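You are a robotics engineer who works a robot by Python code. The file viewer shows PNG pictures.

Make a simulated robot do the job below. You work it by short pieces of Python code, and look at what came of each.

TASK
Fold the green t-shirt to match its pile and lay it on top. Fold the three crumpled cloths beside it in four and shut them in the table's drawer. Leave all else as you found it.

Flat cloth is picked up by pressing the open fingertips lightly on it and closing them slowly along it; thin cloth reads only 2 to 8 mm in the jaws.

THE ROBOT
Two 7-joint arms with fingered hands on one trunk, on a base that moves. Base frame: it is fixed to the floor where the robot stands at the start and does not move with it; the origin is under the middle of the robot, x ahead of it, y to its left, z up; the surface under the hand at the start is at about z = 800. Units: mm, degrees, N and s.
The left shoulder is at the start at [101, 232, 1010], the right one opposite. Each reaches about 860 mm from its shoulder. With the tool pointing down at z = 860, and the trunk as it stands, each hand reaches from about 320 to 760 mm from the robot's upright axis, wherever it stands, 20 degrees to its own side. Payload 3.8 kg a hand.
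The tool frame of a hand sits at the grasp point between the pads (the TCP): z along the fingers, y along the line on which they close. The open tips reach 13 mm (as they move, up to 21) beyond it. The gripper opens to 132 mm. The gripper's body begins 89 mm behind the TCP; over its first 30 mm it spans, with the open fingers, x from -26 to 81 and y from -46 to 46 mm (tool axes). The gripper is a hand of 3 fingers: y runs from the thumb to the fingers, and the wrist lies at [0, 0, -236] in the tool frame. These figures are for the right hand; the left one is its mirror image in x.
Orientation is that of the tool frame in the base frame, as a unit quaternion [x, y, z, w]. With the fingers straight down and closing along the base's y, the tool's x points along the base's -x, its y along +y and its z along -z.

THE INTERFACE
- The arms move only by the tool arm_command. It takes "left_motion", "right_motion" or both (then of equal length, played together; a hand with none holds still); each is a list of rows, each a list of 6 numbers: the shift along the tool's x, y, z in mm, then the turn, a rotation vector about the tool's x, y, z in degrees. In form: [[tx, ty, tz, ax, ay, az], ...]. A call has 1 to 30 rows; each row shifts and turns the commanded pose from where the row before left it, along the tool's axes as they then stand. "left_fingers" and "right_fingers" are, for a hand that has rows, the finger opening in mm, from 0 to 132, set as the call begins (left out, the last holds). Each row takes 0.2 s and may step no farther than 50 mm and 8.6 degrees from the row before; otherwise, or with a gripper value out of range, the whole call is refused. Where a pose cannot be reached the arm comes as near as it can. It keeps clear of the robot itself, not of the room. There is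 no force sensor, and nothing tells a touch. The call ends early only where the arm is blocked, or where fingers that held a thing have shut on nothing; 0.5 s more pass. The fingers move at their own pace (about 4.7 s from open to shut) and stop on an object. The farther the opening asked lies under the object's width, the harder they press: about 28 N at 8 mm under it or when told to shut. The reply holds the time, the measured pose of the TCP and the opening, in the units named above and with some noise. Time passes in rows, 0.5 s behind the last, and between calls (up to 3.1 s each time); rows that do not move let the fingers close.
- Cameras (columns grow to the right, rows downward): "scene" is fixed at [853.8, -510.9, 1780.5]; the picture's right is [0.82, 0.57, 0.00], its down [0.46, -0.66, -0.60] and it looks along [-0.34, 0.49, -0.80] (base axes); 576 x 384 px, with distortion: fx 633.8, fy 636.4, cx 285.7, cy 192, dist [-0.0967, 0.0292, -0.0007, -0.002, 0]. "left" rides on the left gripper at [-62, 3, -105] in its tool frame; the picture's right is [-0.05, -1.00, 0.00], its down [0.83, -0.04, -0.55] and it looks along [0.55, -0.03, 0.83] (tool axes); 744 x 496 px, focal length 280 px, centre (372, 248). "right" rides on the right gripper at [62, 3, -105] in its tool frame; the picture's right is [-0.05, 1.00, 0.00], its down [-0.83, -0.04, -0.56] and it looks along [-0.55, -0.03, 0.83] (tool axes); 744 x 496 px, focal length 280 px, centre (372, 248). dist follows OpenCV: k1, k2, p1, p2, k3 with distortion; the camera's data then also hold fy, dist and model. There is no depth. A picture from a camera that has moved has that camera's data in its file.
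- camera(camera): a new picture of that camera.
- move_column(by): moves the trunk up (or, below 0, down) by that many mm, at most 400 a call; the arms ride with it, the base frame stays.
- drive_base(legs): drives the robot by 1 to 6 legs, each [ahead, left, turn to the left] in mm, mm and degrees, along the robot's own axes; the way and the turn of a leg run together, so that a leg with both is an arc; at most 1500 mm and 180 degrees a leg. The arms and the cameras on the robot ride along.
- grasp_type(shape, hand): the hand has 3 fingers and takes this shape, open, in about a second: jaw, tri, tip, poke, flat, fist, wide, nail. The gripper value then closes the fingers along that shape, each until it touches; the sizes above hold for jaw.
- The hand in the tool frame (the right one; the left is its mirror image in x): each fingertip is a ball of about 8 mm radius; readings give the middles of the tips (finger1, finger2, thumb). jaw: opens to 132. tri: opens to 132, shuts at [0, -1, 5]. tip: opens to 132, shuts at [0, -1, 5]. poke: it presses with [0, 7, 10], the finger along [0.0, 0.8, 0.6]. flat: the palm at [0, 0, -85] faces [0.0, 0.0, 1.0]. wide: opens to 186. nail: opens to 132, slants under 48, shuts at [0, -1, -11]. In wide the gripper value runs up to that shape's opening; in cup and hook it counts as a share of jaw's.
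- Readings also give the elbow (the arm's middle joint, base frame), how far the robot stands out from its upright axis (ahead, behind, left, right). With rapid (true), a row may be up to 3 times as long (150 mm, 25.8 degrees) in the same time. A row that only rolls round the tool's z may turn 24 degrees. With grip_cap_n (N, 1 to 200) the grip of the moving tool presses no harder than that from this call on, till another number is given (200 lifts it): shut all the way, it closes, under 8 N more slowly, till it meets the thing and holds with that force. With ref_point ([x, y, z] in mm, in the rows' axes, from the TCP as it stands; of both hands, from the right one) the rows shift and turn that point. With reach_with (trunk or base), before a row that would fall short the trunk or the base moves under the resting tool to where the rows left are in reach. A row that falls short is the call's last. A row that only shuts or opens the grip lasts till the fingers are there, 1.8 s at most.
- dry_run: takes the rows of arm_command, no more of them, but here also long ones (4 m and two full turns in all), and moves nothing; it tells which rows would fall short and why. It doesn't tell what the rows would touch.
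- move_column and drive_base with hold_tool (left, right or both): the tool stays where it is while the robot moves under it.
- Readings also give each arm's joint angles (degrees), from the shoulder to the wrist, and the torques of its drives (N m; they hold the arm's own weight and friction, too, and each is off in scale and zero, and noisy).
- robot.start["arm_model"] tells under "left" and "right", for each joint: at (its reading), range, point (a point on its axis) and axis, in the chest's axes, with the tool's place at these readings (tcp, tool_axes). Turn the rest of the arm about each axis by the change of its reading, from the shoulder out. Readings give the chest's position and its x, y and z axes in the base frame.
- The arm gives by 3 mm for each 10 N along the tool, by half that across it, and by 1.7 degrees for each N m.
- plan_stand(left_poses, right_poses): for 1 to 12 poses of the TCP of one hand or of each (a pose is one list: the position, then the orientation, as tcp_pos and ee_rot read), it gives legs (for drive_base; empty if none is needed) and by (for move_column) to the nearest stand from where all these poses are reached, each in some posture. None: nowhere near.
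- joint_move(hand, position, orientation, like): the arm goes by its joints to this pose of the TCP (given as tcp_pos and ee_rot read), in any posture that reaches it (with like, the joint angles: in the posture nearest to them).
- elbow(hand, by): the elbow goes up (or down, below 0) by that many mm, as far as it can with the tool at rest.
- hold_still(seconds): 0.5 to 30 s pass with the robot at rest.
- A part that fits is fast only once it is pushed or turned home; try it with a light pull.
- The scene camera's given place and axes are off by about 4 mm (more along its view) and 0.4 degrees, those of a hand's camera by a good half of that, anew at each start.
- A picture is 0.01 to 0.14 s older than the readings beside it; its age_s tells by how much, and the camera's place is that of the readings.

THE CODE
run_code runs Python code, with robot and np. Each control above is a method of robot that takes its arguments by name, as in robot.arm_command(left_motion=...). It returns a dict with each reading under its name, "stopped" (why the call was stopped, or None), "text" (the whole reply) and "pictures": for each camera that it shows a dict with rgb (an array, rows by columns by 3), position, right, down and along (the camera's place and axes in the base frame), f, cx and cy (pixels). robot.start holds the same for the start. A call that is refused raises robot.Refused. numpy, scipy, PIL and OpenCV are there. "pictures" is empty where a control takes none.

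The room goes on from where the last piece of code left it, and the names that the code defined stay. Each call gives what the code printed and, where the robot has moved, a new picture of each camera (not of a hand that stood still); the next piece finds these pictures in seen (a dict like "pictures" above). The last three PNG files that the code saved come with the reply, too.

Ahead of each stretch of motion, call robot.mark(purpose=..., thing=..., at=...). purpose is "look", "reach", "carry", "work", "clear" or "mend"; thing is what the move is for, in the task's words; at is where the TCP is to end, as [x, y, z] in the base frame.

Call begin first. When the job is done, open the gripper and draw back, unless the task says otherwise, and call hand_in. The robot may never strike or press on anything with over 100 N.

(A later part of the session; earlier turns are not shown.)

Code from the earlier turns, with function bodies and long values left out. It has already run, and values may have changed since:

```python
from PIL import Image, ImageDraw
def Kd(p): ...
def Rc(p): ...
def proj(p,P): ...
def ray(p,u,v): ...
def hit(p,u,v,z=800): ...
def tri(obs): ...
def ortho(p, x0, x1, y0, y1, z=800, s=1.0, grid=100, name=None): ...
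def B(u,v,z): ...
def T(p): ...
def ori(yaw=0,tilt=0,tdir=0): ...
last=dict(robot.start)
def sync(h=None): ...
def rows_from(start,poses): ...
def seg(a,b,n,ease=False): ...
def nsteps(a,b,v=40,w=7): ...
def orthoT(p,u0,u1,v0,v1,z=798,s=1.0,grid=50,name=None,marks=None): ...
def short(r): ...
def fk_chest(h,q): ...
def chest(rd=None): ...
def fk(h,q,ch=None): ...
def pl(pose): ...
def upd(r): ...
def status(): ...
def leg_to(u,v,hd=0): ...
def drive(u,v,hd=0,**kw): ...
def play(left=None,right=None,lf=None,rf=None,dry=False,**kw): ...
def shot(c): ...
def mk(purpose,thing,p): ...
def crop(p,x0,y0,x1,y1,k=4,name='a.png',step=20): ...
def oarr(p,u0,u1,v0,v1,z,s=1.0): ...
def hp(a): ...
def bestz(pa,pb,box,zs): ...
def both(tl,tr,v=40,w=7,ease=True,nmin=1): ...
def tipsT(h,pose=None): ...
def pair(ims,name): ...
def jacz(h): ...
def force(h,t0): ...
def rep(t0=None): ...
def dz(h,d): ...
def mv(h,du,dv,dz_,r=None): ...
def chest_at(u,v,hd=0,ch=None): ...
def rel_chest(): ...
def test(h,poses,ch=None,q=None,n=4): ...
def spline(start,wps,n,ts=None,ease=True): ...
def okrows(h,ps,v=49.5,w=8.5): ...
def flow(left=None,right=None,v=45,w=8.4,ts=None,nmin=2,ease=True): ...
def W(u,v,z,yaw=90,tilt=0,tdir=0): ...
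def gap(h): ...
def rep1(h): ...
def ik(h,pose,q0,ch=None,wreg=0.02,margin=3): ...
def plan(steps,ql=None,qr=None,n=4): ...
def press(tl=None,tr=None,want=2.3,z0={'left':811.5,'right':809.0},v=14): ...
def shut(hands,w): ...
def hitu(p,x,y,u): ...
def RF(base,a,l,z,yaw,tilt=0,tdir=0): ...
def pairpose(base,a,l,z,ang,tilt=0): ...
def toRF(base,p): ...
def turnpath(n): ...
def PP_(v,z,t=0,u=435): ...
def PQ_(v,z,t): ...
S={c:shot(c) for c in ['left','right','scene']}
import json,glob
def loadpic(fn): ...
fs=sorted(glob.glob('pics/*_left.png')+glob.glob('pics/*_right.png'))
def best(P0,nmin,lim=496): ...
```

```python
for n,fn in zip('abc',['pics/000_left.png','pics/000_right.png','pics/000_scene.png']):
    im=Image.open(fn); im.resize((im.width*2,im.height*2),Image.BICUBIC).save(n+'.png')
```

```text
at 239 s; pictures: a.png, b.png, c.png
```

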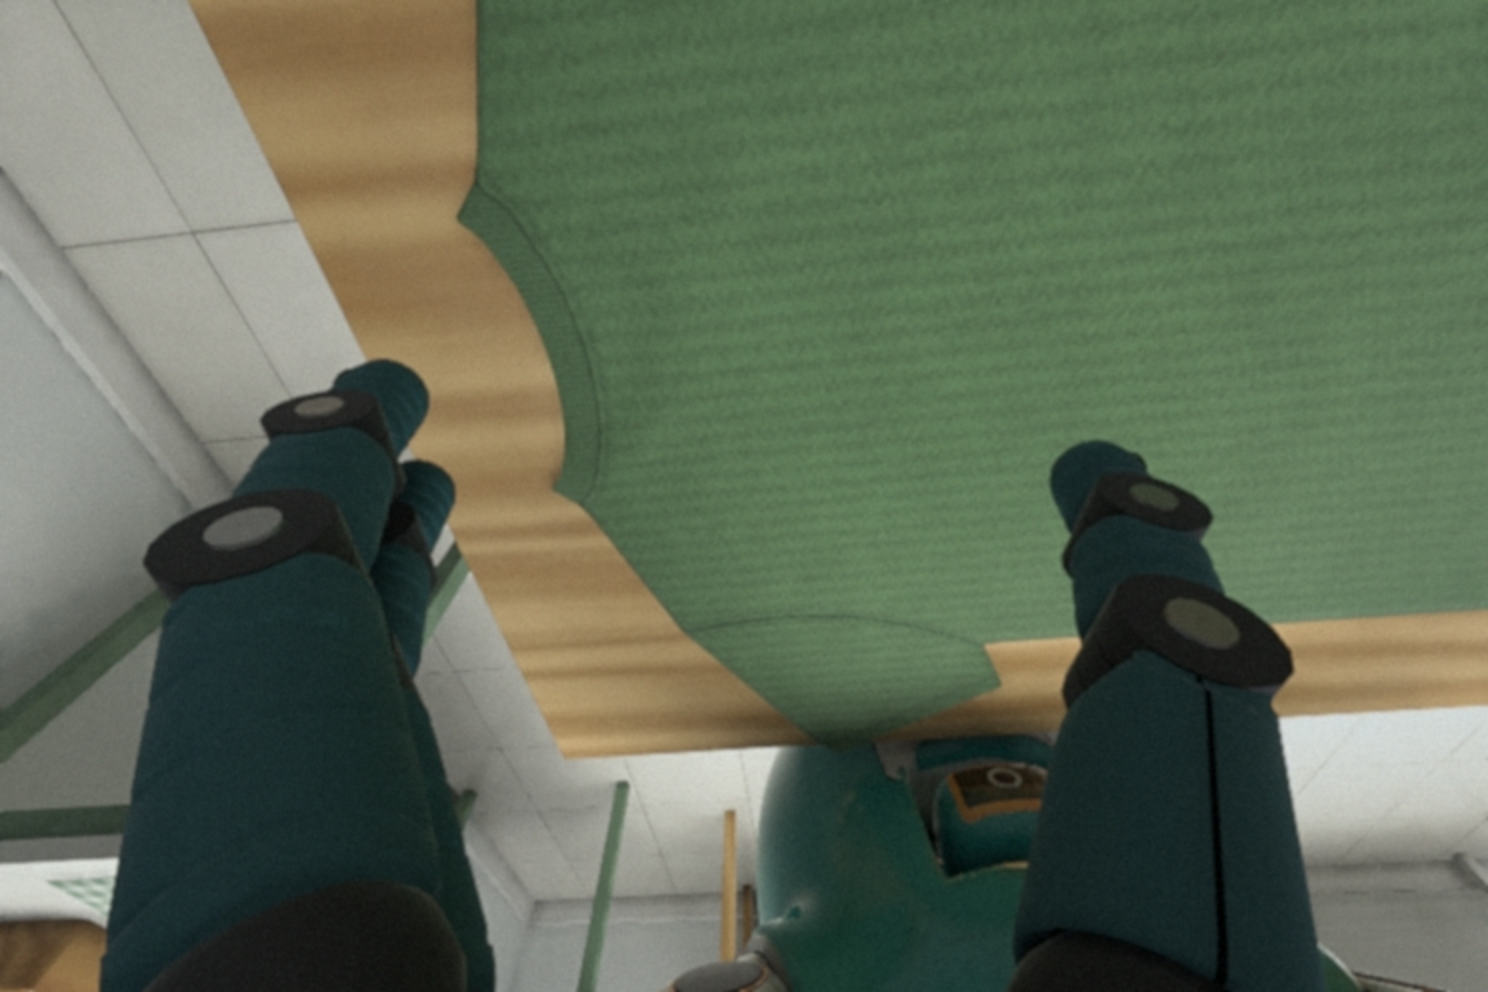

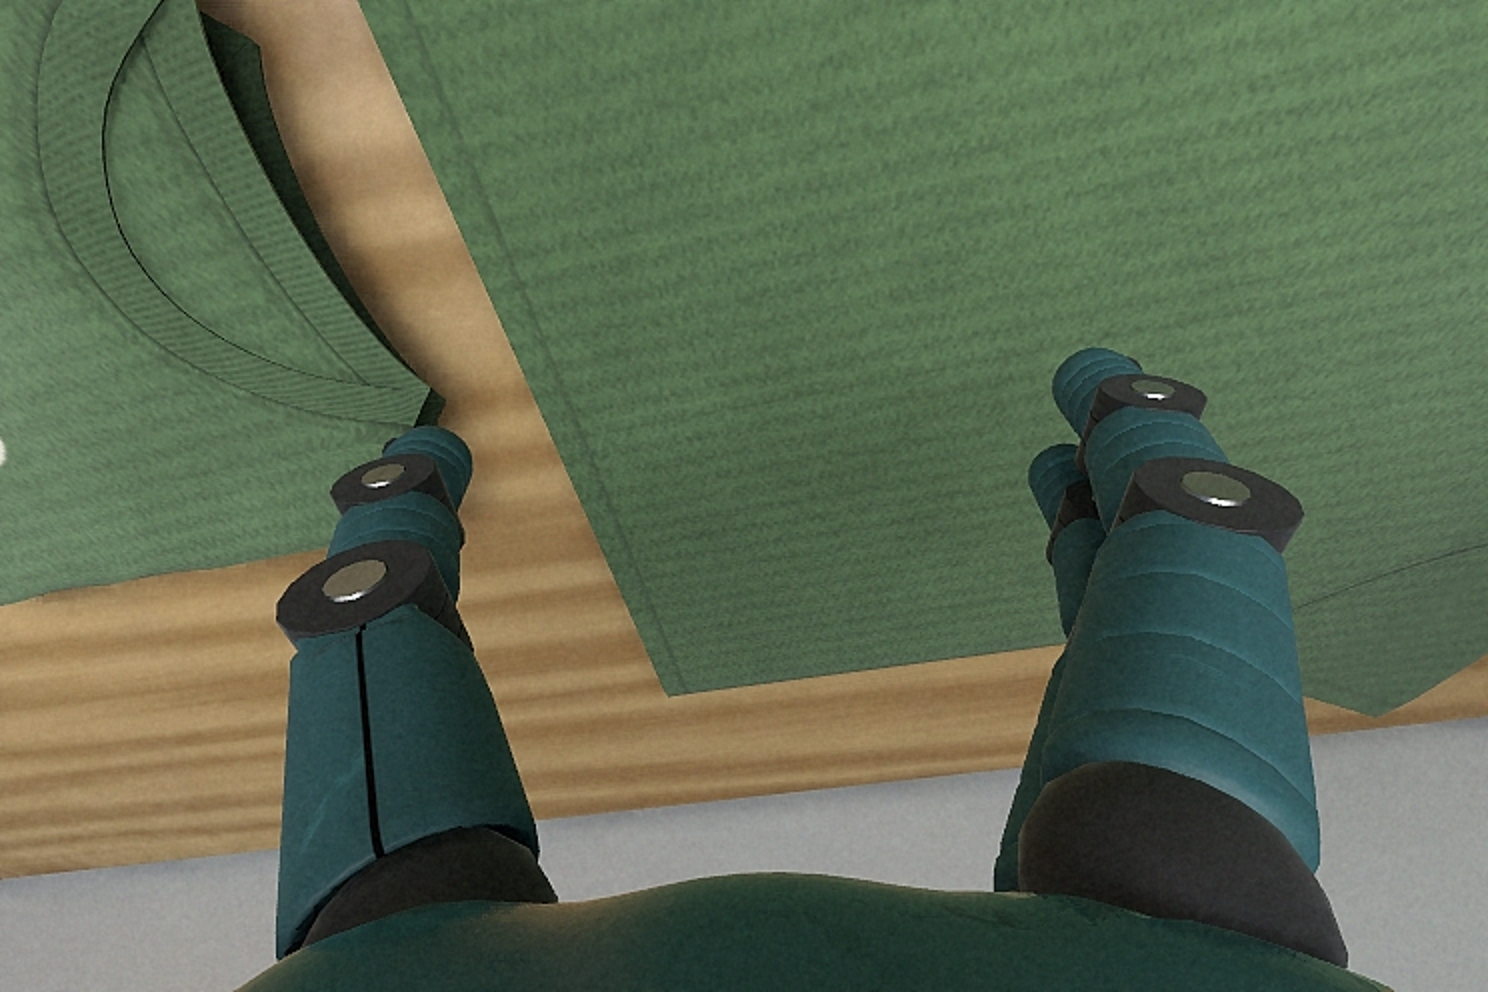

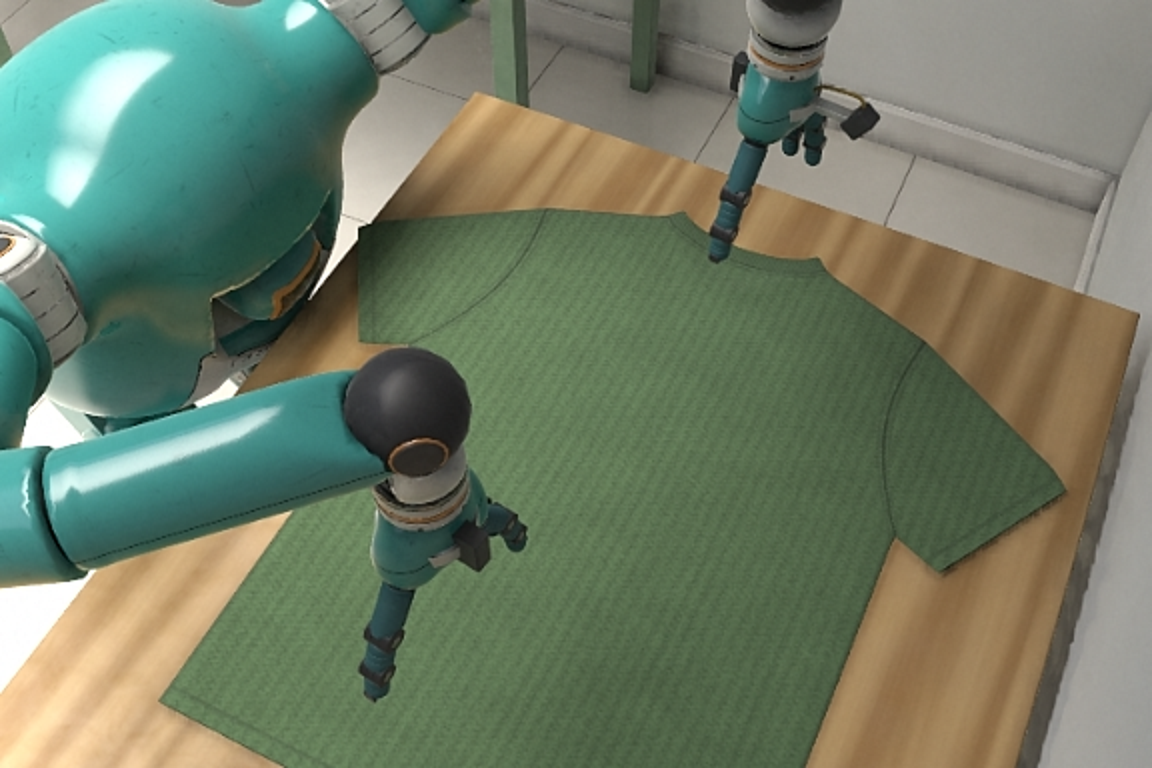

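```python
c=best(np.array([B(u,v,800) for u in (-900,-600,-300,0) for v in (1000,1200,1400)]),6,496)
for x in c: print(x)
```

```text
(1570, 'pics/278_right.png', 9, [206.0, -144.0, 1279.0], [620.0, 428.0])
(1585, 'pics/275_right.png', 7, [509.0, 19.0, 1244.0], [83.0, 454.0])
(1786, 'pics/154_right.png', 8, [285.0, -424.0, 911.0], [511.0, 430.0])
(1786, 'pics/156_right.png', 8, [285.0, -424.0, 911.0], [511.0, 430.0])
(1786, 'pics/160_right.png', 8, [285.0, -424.0, 911.0], [511.0, 430.0])
(1786, 'pics/164_right.png', 8, [285.0, -424.0, 911.0], [511.0, 430.0])
(1795, 'pics/046_right.png', 9, [313.0, -421.0, 913.0], [510.0, 434.0])
(1795, 'pics/167_right.png', 9, [305.0, -425.0, 913.0], [509.0, 435.0])
(1795, 'pics/169_right.png', 9, [305.0, -425.0, 913.0], [509.0, 435.0])
at 239 s; pictures: none, as the robot has not moved
```

```python
for n,fn in zip('abc',['pics/278_right.png','pics/275_right.png','pics/154_right.png']):
    im=Image.open(fn); im.resize((im.width*2,im.height*2),Image.BICUBIC).save(n+'.png')
```

```text
at 239 s; pictures: a.png, b.png, c.png
```

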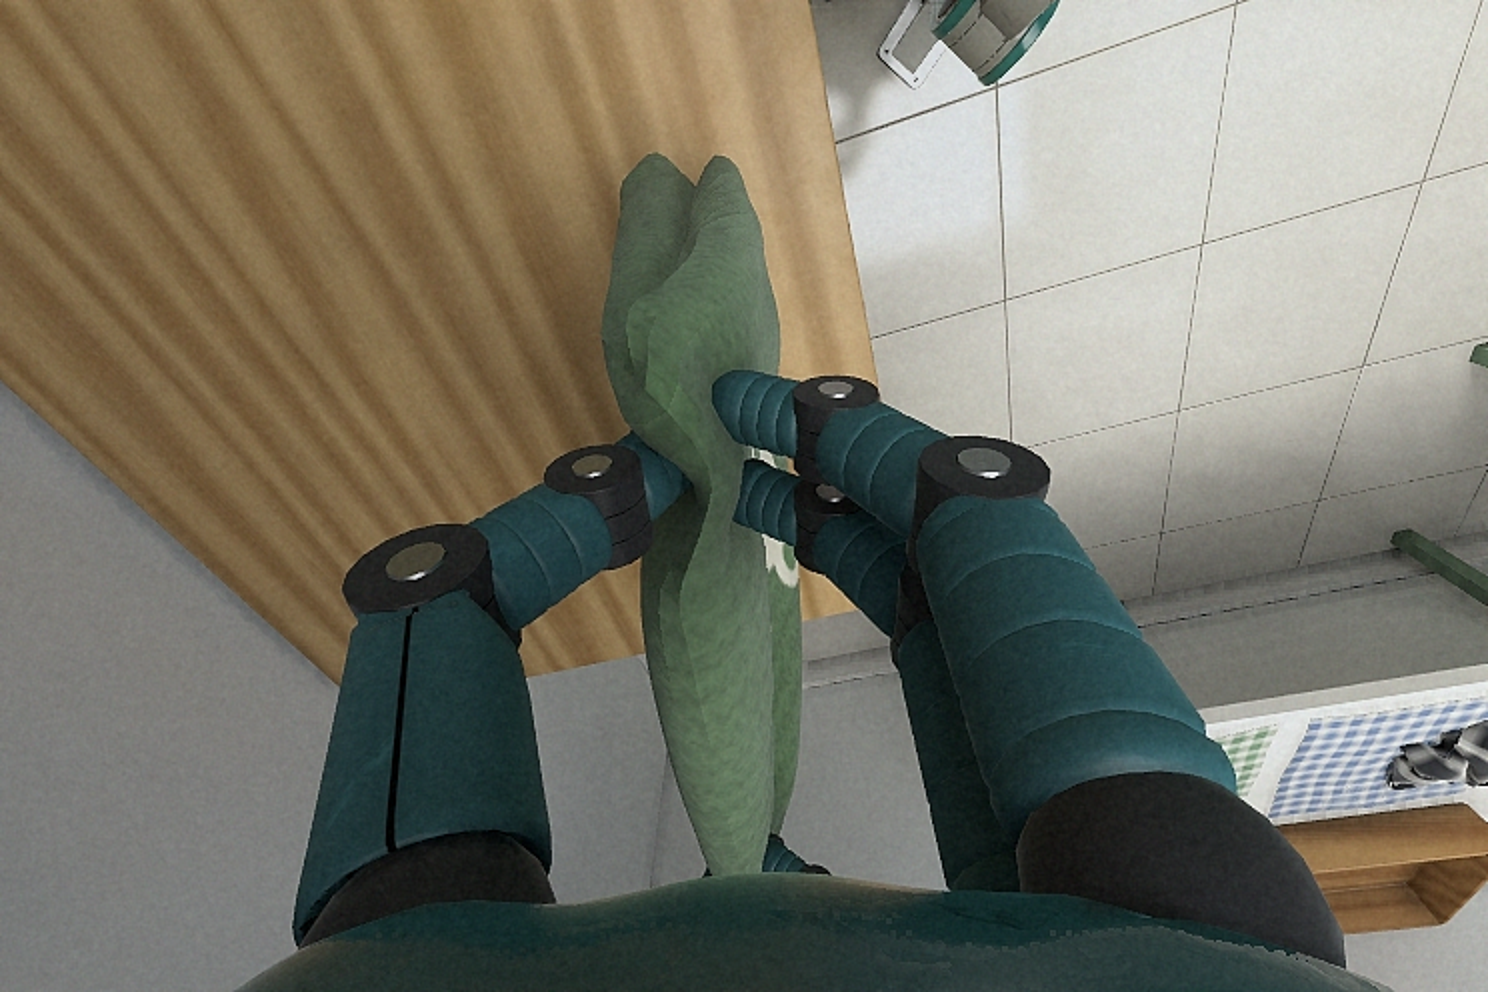

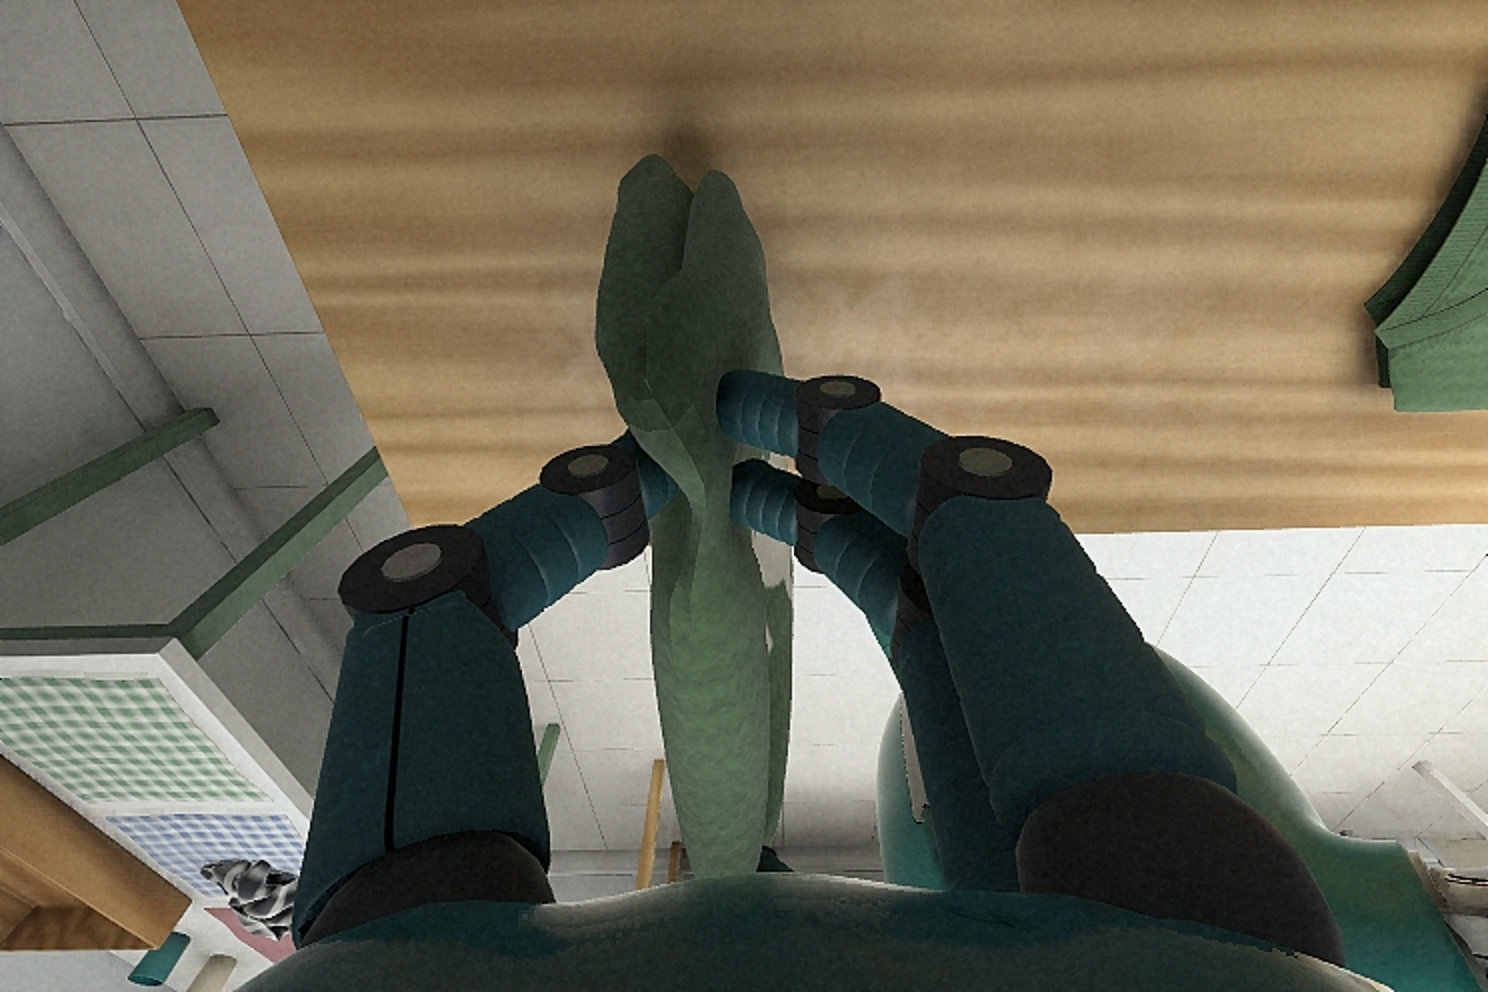

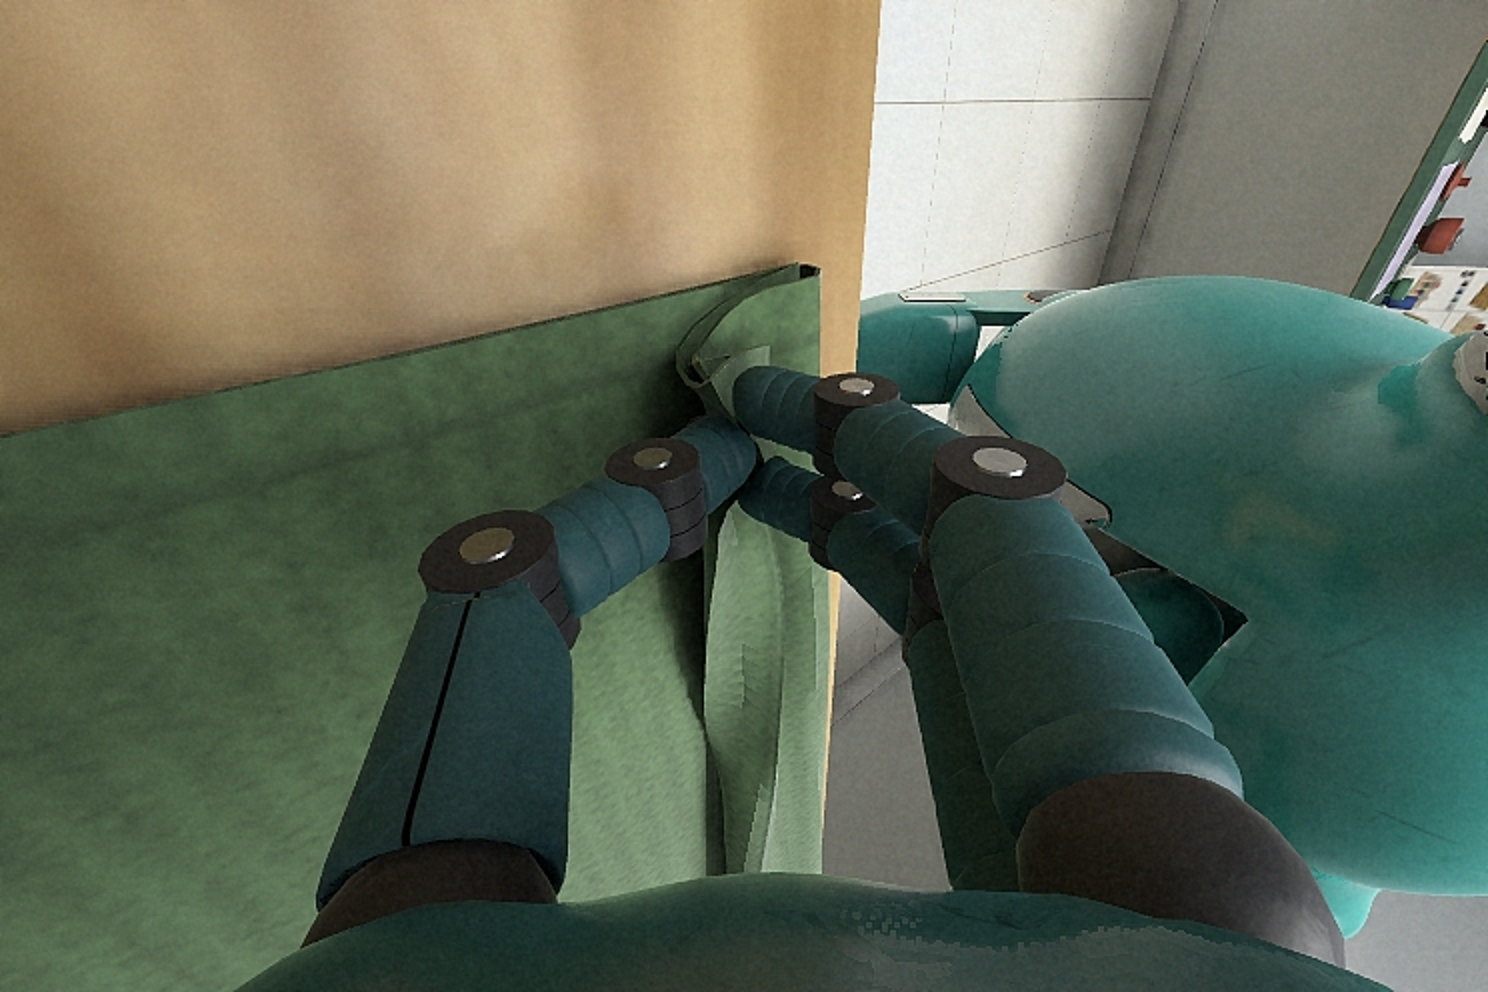

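```python
pA=loadpic('pics/278_right.png'); pB=loadpic('pics/275_right.png')
crop(pA,644,330,744,430,k=10,name='a.png')
crop(pB,60,400,180,496,k=10,name='b.png')
```

```text
at 239 s; pictures: a.png, b.png
```

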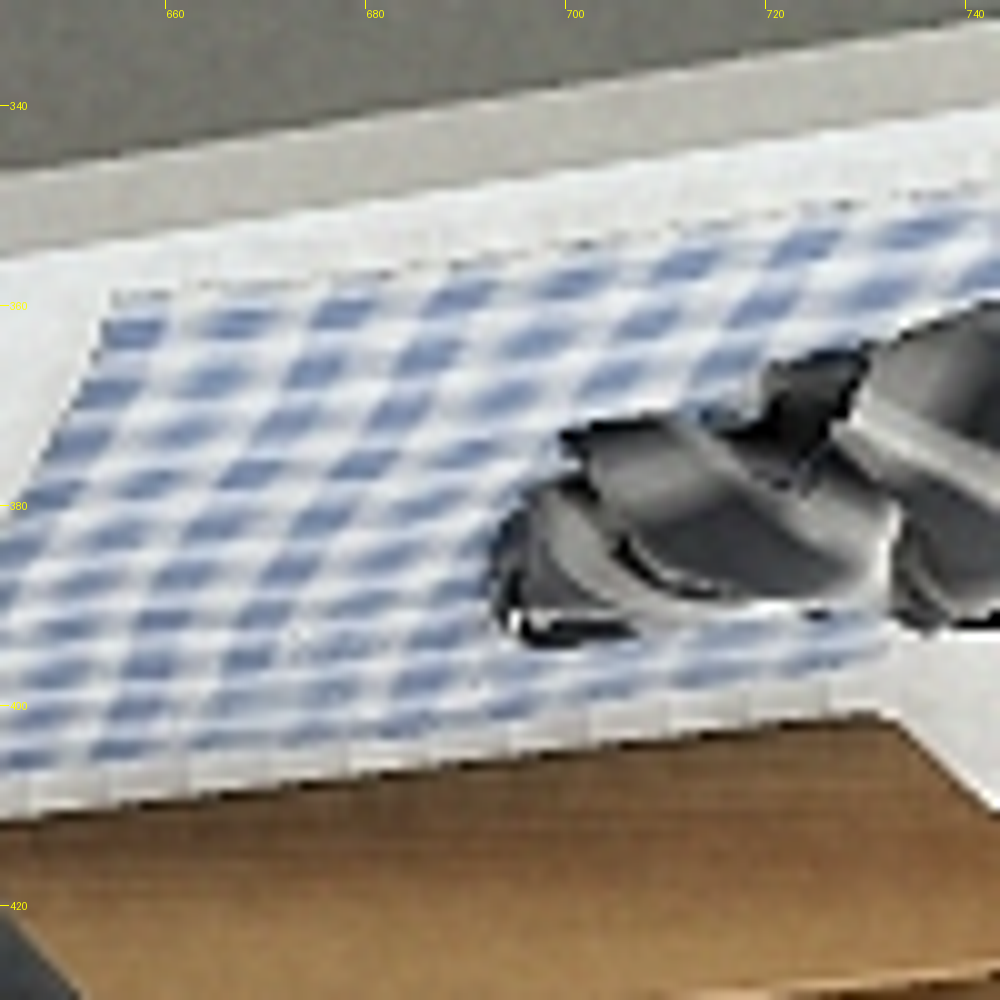

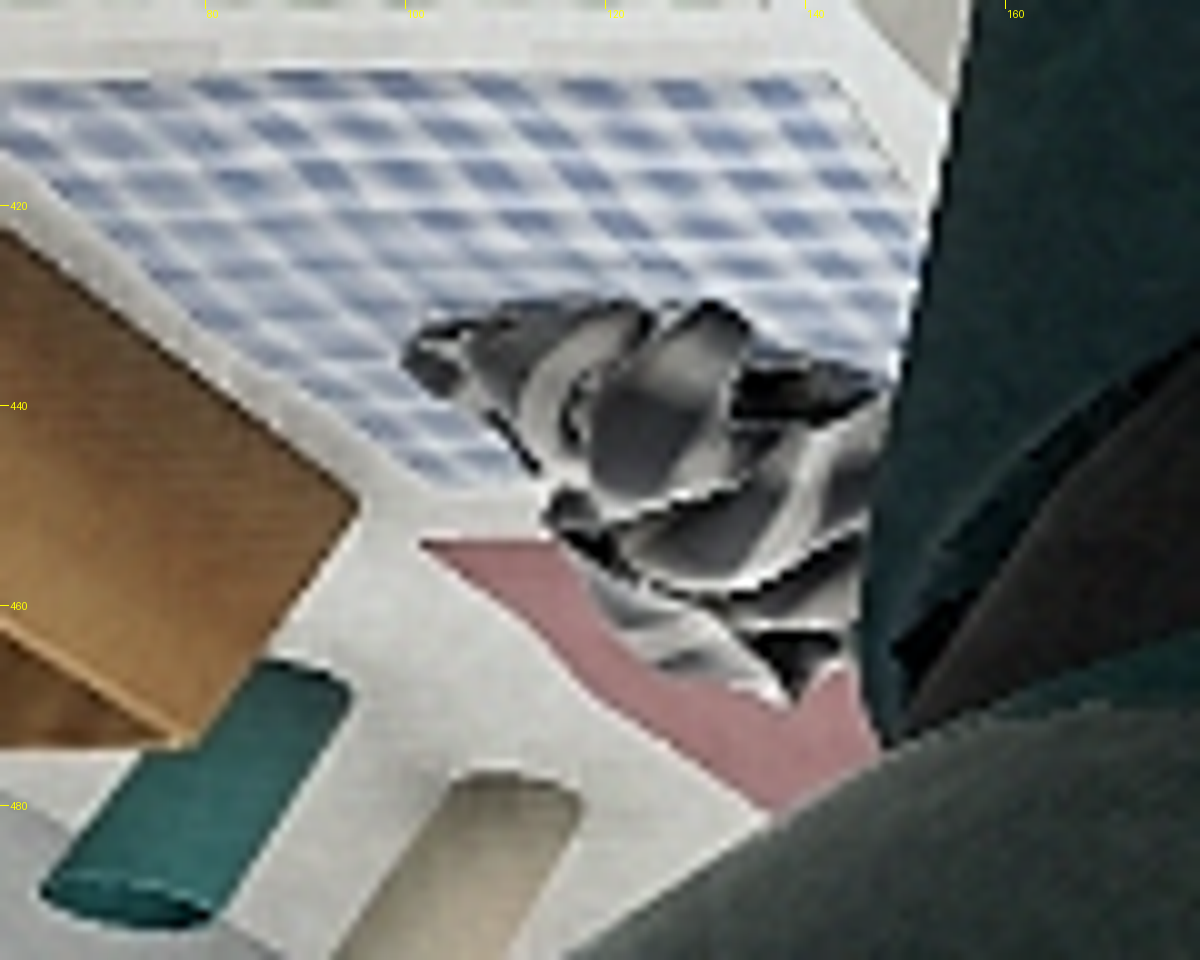

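```python
p289=loadpic('pics/289_right.png'); p304=loadpic('pics/304_right.png'); p298=loadpic('pics/298_right.png')
a=orthoT(S['right'],190,740,-1150,-820,z=803,s=2.0,name='a.png')
Image.fromarray(p304['rgb']).resize((1488,992),Image.BICUBIC).save('b.png')
Image.fromarray(p298['rgb']).resize((1488,992),Image.BICUBIC).save('c.png')
for j in robot.start['arm_model']['right']['joints'] if 'joints' in robot.start['arm_model']['right'] else []: print(j)
print({k:v for k,v in last.items() if k not in('pictures','text')})
```

```text
{'stopped': None, 'time': 239.5, 'left_tcp_pos': [606.7, -560.3, 1129.6], 'left_ee_rot': [-0.081, 0.997, 0.0, -0.002], 'left_width': 130.6, 'left_shape': 'jaw', 'left_fingertips': [[-12.1, 74.4, 4.7], [12.3, 74.0, 5.4], [-0.6, -74.1, 3.6]], 'left_joint angles': [132.6, 75.2, -84.3, 91.3, -63.9, 103.1, -3.3], 'left_joint torques': [9.22, -0.83, 6.68, -3.1, -0.06, -0.03, -0.15], 'left_elbow': [518.9, -286.1, 1286.0], 'right_tcp_pos': [438.9, -962.2, 1099.7], 'right_ee_rot': [-0.079, 0.997, -0.001, 0.002], 'right_width': 131.9, 'right_shape': 'jaw', 'right_fingertips': [[11.7, 73.4, 5.2], [-11.9, 73.9, 4.8], [0.7, -75.1, 3.7]], 'right_joint angles': [137.9, 60.4, -99.6, 78.2, -59.9, 92.8, 93.5], 'right_joint torques': [18.68, 2.15, 4.3, -3.55, -0.11, -0.15, 0.21], 'right_elbow': [143.0, -1002.0, 1306.2], 'trunk travel left (down, up)': [-422.0, 60.0], 'robot x, y, heading': [58.4, -525.6, -30.5], 'stands out': [610.0, 280.0, 510.0, 450.0], 'chest position': [81.2, -537.3, 1125.2], 'chest axes': [[0.8064, -0.4766, -0.3502], [0.5088, 0.8609, 0.0], [0.3015, -0.1782, 0.9367]], 'arm_model': {'left': {'at': [152.5, 74.48, -96.44, 86.75, -62.72, 100.62, -46.17], 'range': [[-66.0, 170.0], [-23.0, 147.0], [-147.0, 147.0], [2.0, 144.0], [-164.0, 164.0], [-115.0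, 115.0], [-172.0, 172.0]], 'point': [[20.0, 173.9, 0.0], [29.4, 231.5, 36.8], [53.6, 295.6, 105.1], [124.2, 423.8, 279.4], [178.3, 380.0, 350.8], [279.3, 242.7, 460.0], [309.0, 242.7, 413.7]], 'axis': [[0.0, -0.9553, -0.2955], [-0.887, -0.1365, 0.4412], [-0.2496, -0.6622, -0.7066], [0.8378, 0.2183, -0.5005], [-0.499, 0.6782, -0.5395], [0.581, 0.7237, 0.3724], [-0.54, 0.0005, 0.8416]], 'slides': [False, False, False, False, False, False, False], 'tcp': [406.9, 242.6, 261.0], 'tool_axes': [[-0.8416, -0.0032, -0.54], [-0.0025, 1.0, -0.0022], [0.54, -0.0005, -0.8416]]}, 'right': {'at': [146.38, 73.06, -91.82, 91.69, -64.86, 97.28, 139.68], 'range': [[-66.0, 170.0], [-23.0, 147.0], [-147.0, 147.0], [2.0, 144.0], [-164.0, 164.0], [-115.0, 115.0], [-172.0, 172.0]], 'point': [[20.0, -173.9, 0.0], [31.3, -231.9, 35.7], [61.3, -295.0, 102.5], [145.8, -420.6, 272.5], [200.7, -367.6, 336.7], [296.8, -215.2, 428.8], [326.4, -215.0, 382.4]], 'axis': [[0.0, -0.9553, 0.2955], [0.8327, -0.1636, -0.529], [0.3107, -0.6528, 0.6909], [-0.8177, 0.1871, 0.5444], [0.4753, 0.753, 0.4551], [-0.6414, 0.6506, -0.4066], [0.5371, 0.0024, -0.8435]], 'slides': [False, False, False, False, False, False, False], 'tcp': [423.8, -214.6, 229.4], 'tool_axes': [[-0.8435, 0.0046, -0.5371], [0.0026, 1.0, 0.0045], [0.5371, 0.0024, -0.8435]]}}, "left joints allow a turn about the tool's z of": [170.0, -180.0], "right joints allow a turn about the tool's z of": [90.0, -270.0], 'right hand out of reach, approached as far as the arm can': 'row 1'}
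at 239 s; pictures: a.png, b.png, c.png
```

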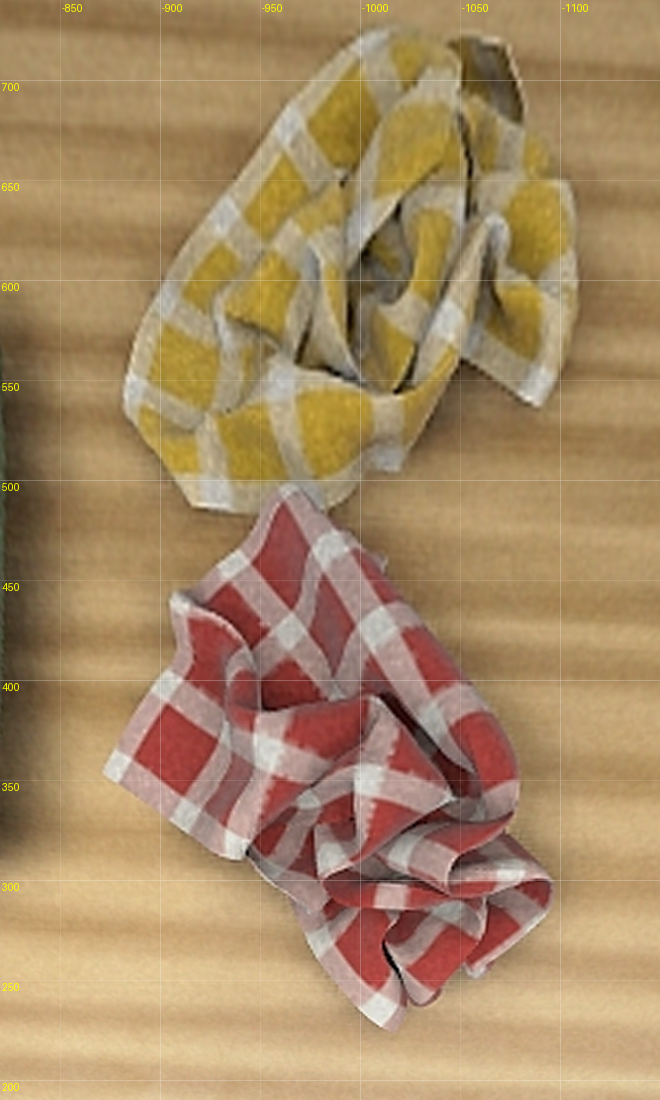

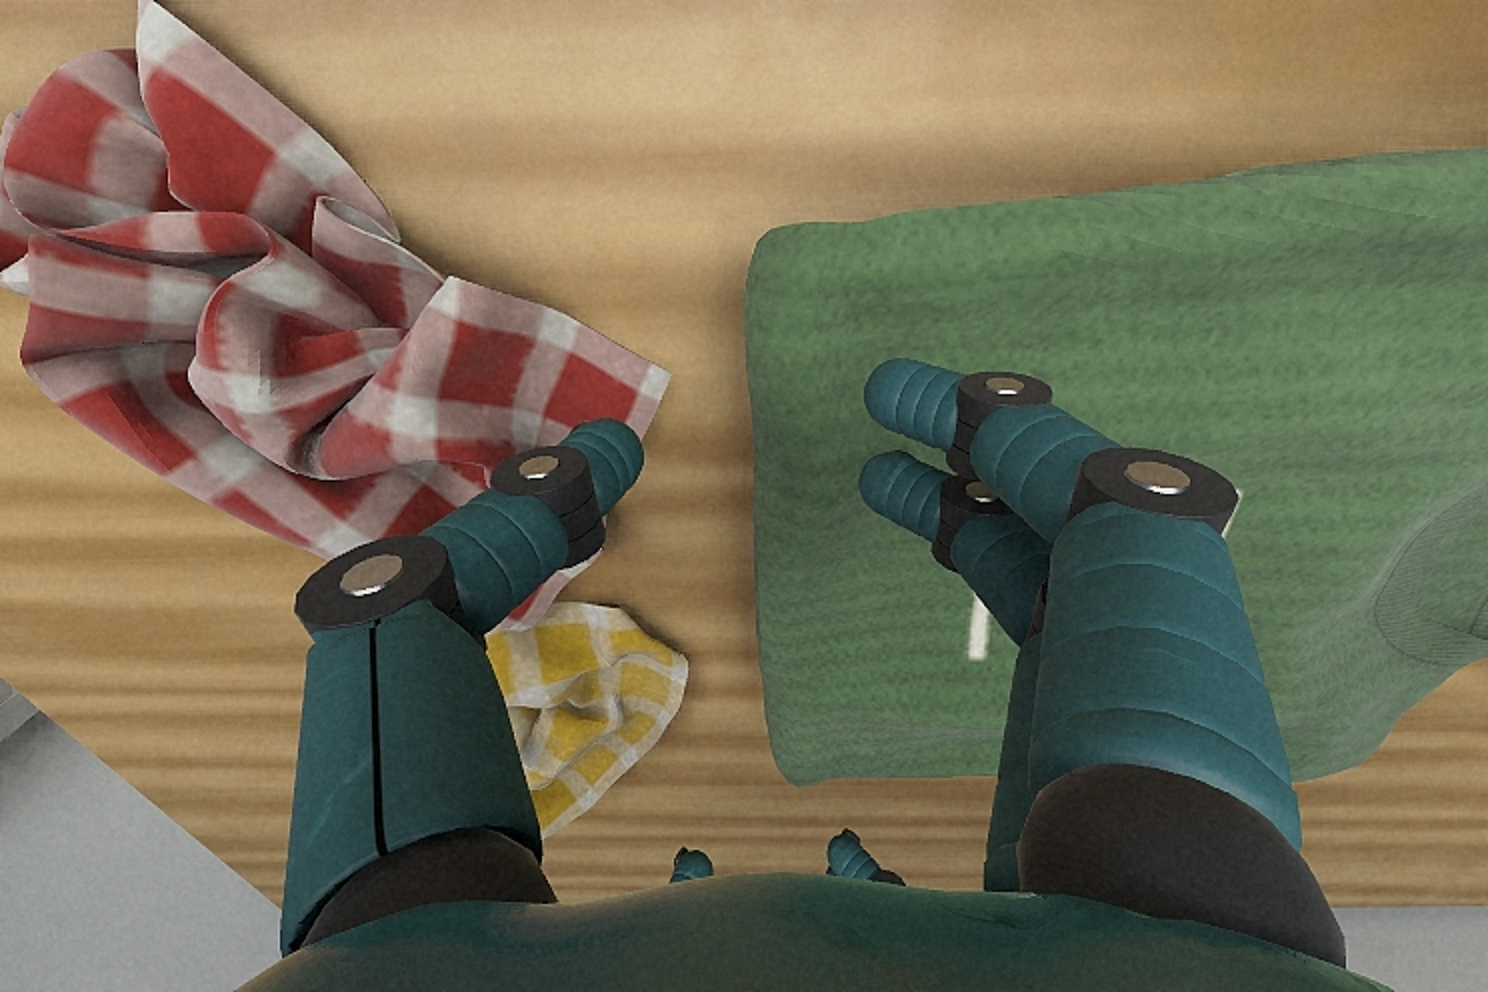

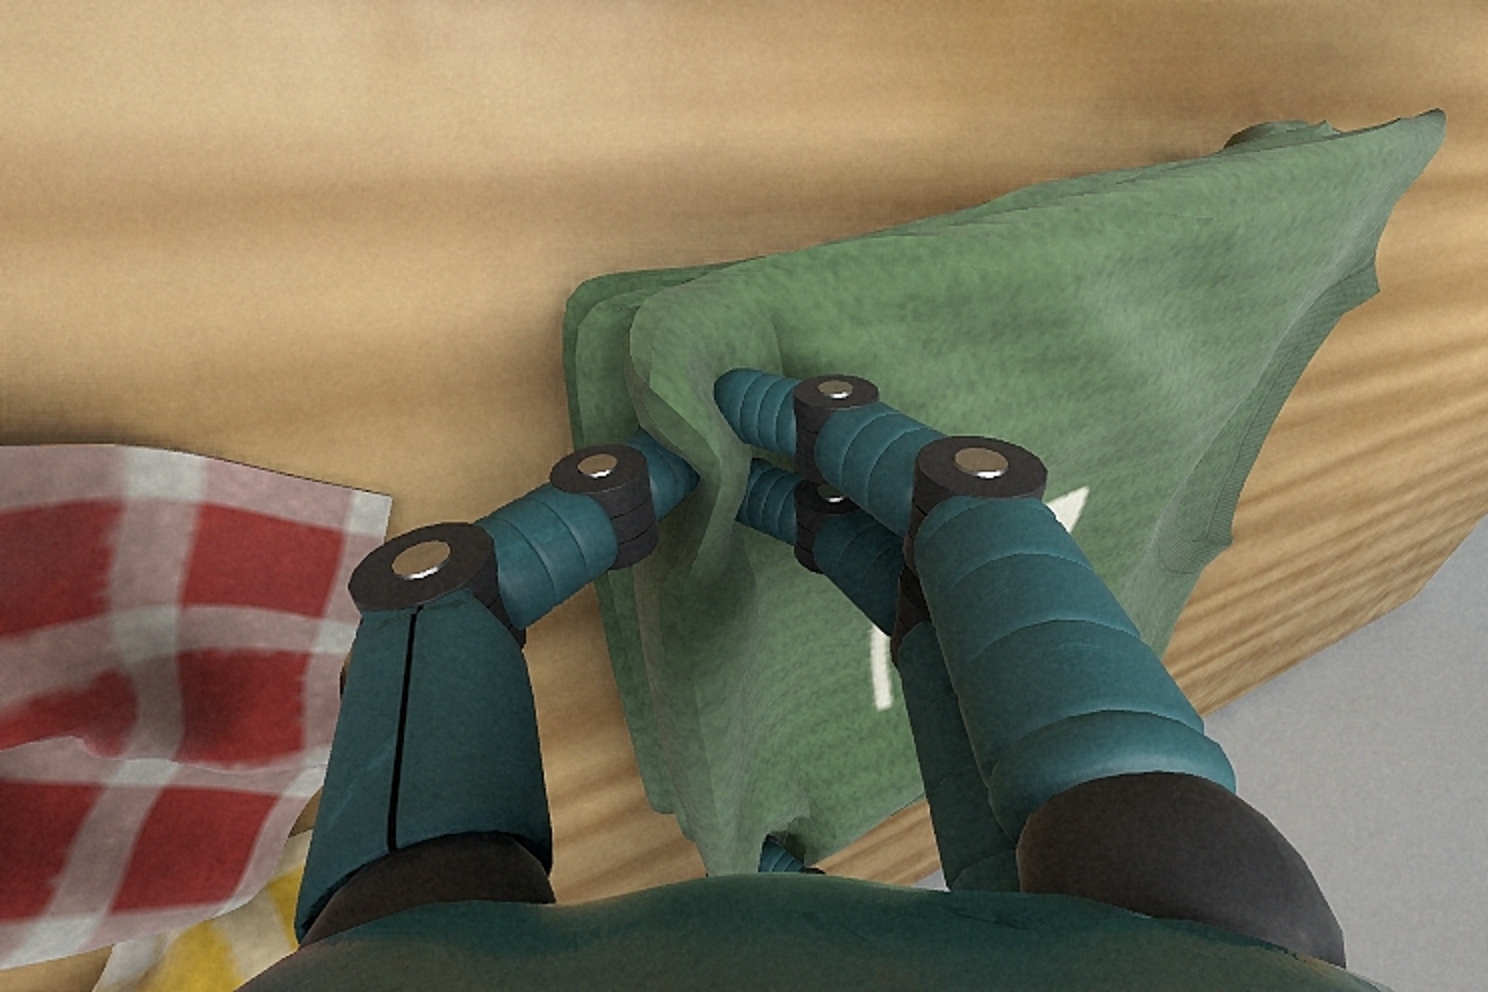

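```python
L=W(350,-903,935,52); Rr=W(245,-1030,925,45)
m=flow([L],[Rr])
print(len(m['left']), play(**m,dry=True))
CHrel=rel_chest()
bb=(-26.4,-528.2,-39.7)
plan([(bb,L,Rr),(bb,W(350,-903,812,52),W(250,-1020,812,45))])
```

```text
dry: every row is in reach
10 True
(-26.4, -528.2, -39.7) | l [ 350 -903  935] q[125  28 -95  71 -69  78  68] e0/0 | r [  245 -1030   925] q[ 121   67 -101   96  -73   74   55] e0/0 
(-26.4, -528.2, -39.7) | l [ 350 -903  812] q[ 115   23 -100   69  -75   68   69] e0/0 | r [  250 -1020   812] q[ 111   60 -105   94  -81   63   59] e0/0
at 239 s; pictures: scene
```

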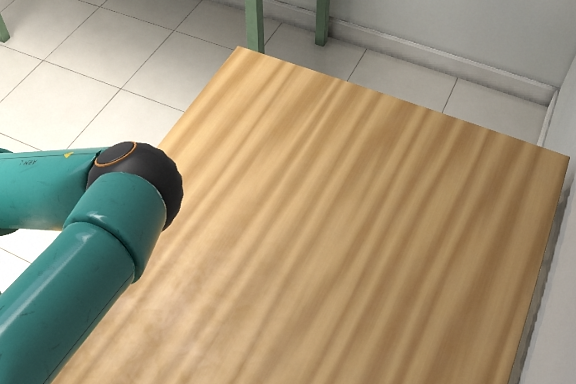

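```python
mk('reach','red crumpled cloth',B(350,-903,812))
m=flow([L],[Rr],v=38)
play(**m,lf=34,rf=34); status()
def both(k=2):
    global Q
    Q={c:shot(c) for c in('left','right')}
    return Q
both()
for c in Q: Image.fromarray(Q[c]['rgb']).resize((1488,992),Image.BICUBIC).save(f'n_{c}.png')
```

```text
t 242.3 base uv [ -26.4 -528.2] hd -39.7 chest [  -6. -544. 1124.] travel [-422.0, 60.0]
left tcpT [ 349.6 -903.   935. ] cmd [ 350. -903.  935.] w 34.5 q [126.  28. -95.  71. -68.  78.  68.]
right tcpT [  244.3 -1029.7   924.3] cmd [  245. -1030.   925.] w 33.8 q [ 121.   67. -101.   96.  -73.   74.   55.]
at 242 s; pictures: scene, right, left, n_left.png, n_right.png
```

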